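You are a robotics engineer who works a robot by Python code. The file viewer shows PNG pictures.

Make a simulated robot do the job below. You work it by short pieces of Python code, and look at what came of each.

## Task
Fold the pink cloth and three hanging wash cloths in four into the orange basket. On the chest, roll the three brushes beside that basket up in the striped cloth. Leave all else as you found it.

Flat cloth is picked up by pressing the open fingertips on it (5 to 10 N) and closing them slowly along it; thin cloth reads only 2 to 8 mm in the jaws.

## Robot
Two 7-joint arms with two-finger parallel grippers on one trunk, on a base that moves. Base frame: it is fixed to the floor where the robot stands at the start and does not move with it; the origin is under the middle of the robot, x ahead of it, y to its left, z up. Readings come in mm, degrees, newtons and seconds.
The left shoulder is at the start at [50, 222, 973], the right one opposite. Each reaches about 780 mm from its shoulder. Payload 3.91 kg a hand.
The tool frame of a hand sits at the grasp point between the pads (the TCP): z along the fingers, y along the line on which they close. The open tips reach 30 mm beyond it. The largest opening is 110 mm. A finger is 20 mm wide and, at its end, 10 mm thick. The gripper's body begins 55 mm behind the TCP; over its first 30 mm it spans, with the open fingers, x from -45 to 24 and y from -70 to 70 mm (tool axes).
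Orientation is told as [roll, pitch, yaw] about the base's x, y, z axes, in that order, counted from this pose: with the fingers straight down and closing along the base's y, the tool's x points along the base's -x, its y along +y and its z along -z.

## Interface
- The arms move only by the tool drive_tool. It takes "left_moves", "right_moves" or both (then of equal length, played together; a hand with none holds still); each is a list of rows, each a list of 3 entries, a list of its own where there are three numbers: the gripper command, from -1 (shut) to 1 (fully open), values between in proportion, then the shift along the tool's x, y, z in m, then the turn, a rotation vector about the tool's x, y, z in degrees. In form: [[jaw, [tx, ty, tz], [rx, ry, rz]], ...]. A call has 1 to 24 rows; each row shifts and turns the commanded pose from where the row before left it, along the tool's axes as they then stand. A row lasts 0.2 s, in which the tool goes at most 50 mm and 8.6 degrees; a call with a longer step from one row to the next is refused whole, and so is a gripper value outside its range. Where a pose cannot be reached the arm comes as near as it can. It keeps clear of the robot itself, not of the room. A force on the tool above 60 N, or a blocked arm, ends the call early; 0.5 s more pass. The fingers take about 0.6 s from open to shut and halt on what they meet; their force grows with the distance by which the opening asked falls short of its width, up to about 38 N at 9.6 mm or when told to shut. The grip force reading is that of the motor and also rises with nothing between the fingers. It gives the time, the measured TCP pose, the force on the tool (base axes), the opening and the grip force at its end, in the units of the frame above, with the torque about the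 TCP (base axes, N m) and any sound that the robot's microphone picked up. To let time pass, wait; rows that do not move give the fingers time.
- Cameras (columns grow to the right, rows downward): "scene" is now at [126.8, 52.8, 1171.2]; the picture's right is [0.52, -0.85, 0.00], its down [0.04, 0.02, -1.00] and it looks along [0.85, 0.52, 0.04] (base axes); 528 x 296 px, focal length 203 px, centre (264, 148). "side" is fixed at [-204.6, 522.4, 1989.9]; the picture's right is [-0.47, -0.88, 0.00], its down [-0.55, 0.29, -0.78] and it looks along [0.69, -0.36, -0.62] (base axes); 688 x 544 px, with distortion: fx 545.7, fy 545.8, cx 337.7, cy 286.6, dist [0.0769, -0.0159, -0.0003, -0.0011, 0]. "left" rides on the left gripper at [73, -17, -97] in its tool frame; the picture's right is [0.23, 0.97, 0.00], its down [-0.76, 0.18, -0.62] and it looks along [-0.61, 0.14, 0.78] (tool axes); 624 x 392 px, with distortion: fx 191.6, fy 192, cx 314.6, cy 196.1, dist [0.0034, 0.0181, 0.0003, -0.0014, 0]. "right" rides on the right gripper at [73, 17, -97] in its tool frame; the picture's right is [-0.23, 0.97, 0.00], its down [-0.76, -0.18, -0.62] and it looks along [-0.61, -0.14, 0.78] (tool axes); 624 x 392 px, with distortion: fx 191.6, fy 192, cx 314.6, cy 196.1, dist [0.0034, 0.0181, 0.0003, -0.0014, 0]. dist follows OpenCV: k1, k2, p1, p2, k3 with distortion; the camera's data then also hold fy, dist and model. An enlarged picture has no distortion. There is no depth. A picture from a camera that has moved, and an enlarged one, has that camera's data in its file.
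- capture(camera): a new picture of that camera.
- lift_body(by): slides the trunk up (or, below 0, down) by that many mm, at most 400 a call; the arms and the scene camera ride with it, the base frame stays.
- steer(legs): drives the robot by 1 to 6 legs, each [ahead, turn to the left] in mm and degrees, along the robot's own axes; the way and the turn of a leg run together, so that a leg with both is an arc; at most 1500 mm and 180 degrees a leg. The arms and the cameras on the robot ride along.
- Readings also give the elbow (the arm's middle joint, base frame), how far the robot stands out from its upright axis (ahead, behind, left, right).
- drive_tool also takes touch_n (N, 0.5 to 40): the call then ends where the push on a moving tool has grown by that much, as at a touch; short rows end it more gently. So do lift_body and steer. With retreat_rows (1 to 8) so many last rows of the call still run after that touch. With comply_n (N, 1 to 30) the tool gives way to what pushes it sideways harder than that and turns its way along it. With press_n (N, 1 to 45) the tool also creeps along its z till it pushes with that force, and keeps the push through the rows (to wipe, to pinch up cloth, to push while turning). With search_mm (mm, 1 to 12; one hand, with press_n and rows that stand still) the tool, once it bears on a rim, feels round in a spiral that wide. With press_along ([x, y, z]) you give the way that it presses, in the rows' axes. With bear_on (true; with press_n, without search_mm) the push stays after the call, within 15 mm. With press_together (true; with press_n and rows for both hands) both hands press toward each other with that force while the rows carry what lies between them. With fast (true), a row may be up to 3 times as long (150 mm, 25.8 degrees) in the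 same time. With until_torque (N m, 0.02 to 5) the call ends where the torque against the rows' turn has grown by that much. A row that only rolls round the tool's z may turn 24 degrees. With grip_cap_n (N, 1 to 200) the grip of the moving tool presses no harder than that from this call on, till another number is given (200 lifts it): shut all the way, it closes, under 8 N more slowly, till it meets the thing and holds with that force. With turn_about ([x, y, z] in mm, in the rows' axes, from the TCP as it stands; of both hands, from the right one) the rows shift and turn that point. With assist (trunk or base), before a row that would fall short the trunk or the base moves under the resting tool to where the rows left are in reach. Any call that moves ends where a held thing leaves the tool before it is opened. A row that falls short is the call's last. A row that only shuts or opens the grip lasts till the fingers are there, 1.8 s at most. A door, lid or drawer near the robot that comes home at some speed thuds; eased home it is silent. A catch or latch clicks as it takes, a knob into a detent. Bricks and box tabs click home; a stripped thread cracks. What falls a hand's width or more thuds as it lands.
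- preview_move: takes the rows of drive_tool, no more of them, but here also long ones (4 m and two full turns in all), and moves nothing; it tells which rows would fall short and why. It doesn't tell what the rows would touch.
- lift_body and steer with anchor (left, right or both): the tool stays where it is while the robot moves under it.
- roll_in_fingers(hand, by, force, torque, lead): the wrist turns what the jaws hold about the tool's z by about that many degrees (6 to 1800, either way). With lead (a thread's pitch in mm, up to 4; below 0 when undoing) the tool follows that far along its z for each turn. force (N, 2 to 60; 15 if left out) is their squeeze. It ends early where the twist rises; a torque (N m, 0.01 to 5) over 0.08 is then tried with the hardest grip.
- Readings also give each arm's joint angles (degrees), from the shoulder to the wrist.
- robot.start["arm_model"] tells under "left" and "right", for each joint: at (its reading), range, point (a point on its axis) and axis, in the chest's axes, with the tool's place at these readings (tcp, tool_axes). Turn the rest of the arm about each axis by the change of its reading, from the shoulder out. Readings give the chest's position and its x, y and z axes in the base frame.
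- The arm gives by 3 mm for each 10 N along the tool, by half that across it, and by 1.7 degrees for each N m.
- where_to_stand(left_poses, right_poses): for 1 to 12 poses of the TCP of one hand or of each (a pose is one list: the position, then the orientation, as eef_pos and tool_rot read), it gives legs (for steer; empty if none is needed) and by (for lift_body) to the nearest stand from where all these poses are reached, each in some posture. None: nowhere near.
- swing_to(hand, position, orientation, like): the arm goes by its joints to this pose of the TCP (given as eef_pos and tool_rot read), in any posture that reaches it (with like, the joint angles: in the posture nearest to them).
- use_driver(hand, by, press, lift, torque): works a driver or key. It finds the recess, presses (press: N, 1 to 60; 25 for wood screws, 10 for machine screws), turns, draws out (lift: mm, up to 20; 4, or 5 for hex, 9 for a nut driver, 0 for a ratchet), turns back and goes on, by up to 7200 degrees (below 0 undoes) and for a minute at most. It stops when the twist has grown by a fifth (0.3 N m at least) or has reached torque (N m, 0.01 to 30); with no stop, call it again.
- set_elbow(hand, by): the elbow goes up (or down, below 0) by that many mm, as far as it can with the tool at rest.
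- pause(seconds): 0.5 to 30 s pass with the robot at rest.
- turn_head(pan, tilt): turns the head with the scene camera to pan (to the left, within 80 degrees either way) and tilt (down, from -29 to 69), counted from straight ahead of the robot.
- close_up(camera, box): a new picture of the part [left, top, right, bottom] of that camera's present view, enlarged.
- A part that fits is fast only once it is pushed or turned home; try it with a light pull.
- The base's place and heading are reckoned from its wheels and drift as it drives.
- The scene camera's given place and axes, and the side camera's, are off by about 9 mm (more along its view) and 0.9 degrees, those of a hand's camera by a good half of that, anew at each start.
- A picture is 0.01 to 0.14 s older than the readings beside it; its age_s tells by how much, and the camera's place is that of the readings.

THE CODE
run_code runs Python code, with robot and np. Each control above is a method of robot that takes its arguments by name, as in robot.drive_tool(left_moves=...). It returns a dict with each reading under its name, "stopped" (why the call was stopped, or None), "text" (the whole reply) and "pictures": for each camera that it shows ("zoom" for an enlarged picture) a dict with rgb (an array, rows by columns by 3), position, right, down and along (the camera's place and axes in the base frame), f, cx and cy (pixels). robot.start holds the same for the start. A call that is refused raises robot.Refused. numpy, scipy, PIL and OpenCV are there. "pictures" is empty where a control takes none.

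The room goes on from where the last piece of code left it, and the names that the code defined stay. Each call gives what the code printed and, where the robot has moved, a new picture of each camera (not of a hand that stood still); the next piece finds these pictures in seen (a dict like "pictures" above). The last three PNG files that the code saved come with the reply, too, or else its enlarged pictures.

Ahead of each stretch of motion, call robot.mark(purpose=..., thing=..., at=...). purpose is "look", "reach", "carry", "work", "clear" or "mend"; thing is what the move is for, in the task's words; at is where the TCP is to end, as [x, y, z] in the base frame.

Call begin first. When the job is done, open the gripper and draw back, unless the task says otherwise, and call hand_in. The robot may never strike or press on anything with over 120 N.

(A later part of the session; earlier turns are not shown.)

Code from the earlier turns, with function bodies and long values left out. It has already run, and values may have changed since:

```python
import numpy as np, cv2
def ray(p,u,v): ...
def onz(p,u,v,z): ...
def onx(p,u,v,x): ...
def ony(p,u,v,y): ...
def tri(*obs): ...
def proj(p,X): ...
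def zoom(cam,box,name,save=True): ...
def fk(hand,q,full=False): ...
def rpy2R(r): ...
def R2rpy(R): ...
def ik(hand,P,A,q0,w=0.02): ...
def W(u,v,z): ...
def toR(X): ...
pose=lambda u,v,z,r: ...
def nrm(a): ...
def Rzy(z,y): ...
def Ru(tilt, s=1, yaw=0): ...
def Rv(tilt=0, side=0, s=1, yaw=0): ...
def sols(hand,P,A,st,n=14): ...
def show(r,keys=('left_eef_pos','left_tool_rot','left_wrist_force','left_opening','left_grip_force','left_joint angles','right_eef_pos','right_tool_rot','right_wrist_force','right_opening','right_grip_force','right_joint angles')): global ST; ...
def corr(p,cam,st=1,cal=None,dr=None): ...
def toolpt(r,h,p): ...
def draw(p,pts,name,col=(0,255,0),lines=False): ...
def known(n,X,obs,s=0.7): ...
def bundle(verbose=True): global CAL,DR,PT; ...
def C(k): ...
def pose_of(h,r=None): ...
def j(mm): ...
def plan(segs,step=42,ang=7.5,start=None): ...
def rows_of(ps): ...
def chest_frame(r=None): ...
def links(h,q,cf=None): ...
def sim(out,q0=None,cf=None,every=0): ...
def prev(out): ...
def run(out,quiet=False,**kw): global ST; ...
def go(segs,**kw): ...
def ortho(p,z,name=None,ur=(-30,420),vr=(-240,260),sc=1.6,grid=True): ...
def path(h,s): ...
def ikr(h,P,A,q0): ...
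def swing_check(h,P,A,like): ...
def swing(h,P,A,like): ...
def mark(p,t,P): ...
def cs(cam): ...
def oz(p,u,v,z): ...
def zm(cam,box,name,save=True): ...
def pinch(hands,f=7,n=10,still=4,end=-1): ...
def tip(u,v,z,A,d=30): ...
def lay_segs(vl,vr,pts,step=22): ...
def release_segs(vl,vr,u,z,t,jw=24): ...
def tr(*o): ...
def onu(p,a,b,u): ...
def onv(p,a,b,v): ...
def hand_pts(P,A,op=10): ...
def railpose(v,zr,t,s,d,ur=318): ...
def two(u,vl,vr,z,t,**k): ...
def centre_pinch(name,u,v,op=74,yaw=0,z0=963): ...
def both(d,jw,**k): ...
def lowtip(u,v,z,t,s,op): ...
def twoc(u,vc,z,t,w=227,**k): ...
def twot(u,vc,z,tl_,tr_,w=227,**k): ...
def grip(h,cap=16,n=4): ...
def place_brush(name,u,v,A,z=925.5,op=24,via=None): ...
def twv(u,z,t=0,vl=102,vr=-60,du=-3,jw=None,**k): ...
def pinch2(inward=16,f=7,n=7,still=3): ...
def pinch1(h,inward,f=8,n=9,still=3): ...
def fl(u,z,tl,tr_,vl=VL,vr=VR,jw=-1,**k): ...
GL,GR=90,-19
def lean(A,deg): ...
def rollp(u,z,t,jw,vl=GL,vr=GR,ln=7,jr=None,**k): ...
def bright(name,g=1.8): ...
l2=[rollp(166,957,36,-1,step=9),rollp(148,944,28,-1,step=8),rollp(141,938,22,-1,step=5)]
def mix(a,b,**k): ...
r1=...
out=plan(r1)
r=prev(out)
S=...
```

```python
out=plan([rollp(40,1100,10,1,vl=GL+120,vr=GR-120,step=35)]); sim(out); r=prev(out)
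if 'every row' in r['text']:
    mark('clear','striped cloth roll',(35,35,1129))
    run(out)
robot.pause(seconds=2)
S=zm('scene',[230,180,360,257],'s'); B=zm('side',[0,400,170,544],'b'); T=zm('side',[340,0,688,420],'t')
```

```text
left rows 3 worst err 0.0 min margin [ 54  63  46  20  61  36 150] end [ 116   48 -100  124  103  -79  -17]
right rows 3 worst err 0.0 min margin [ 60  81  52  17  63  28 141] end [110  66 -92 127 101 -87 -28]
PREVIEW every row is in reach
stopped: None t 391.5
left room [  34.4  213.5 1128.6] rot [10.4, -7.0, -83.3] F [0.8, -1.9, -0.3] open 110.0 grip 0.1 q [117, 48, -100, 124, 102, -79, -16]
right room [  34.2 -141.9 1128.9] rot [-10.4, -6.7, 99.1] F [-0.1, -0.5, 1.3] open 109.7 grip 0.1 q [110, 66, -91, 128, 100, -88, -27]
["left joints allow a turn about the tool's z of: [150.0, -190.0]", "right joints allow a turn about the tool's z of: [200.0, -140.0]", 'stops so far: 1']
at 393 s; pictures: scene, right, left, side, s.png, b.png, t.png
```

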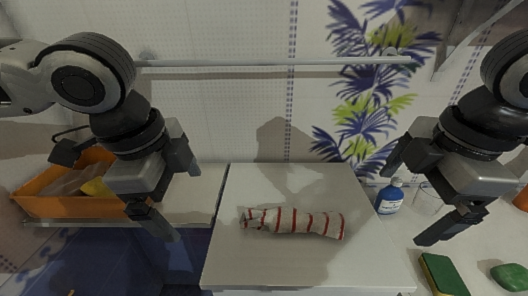

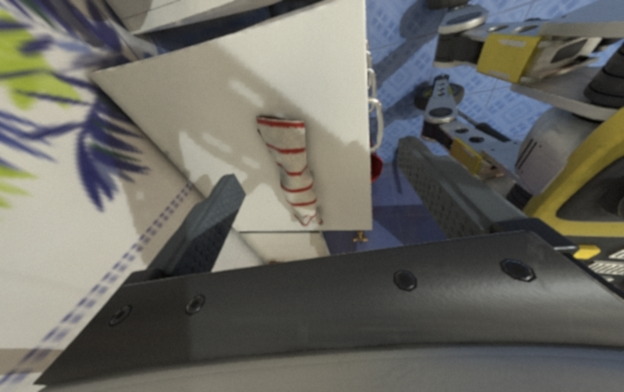

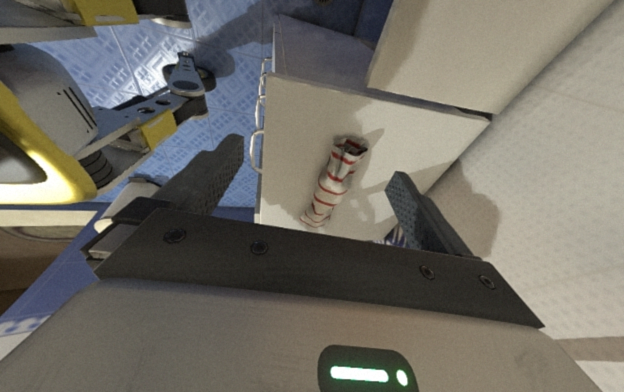

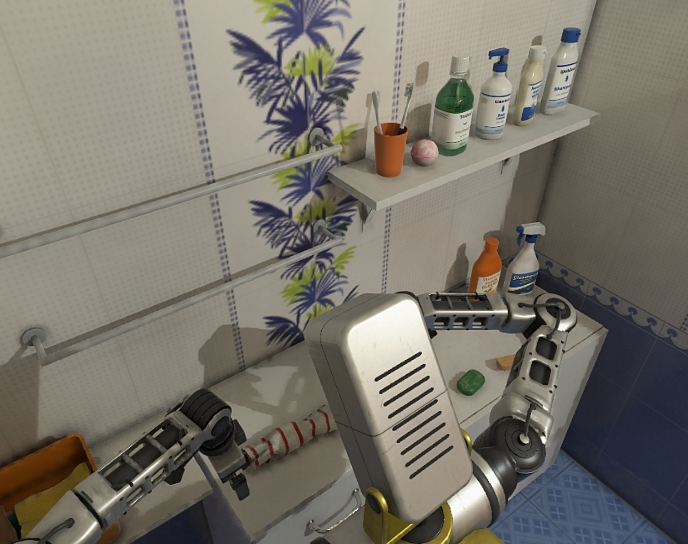

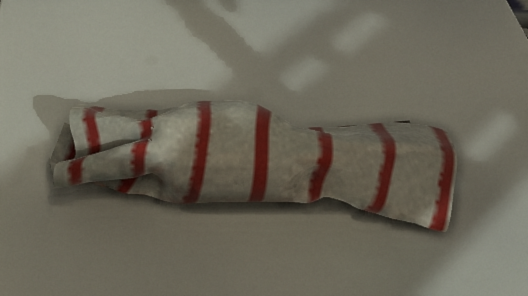

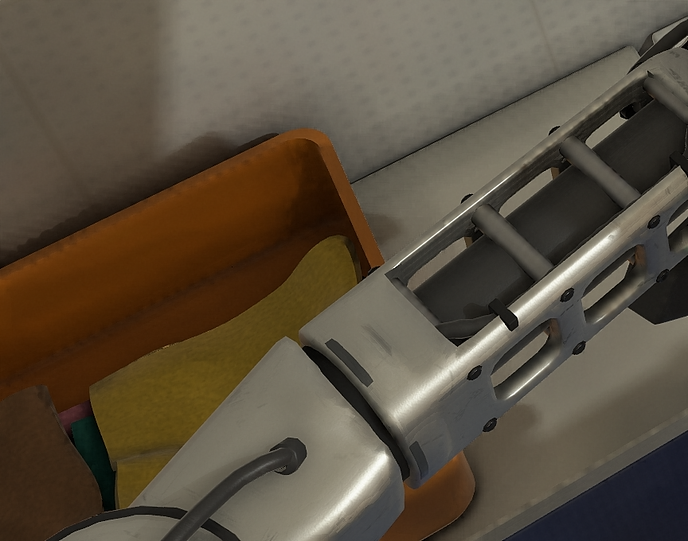

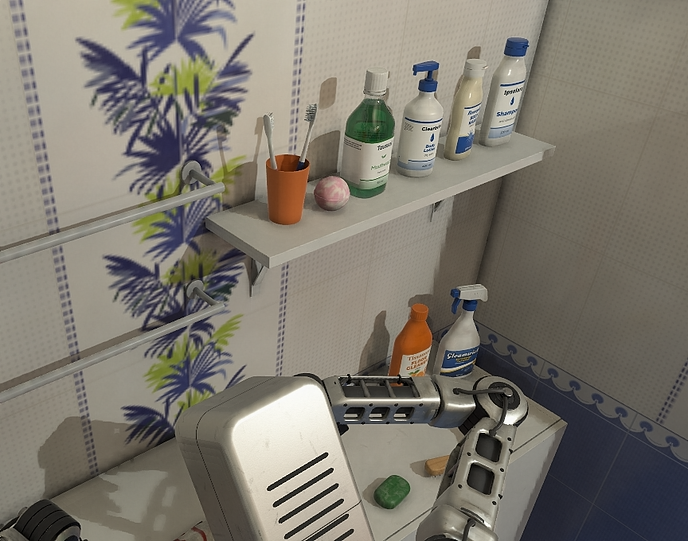

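Request:
hand_in()

```text
Handed in.
```

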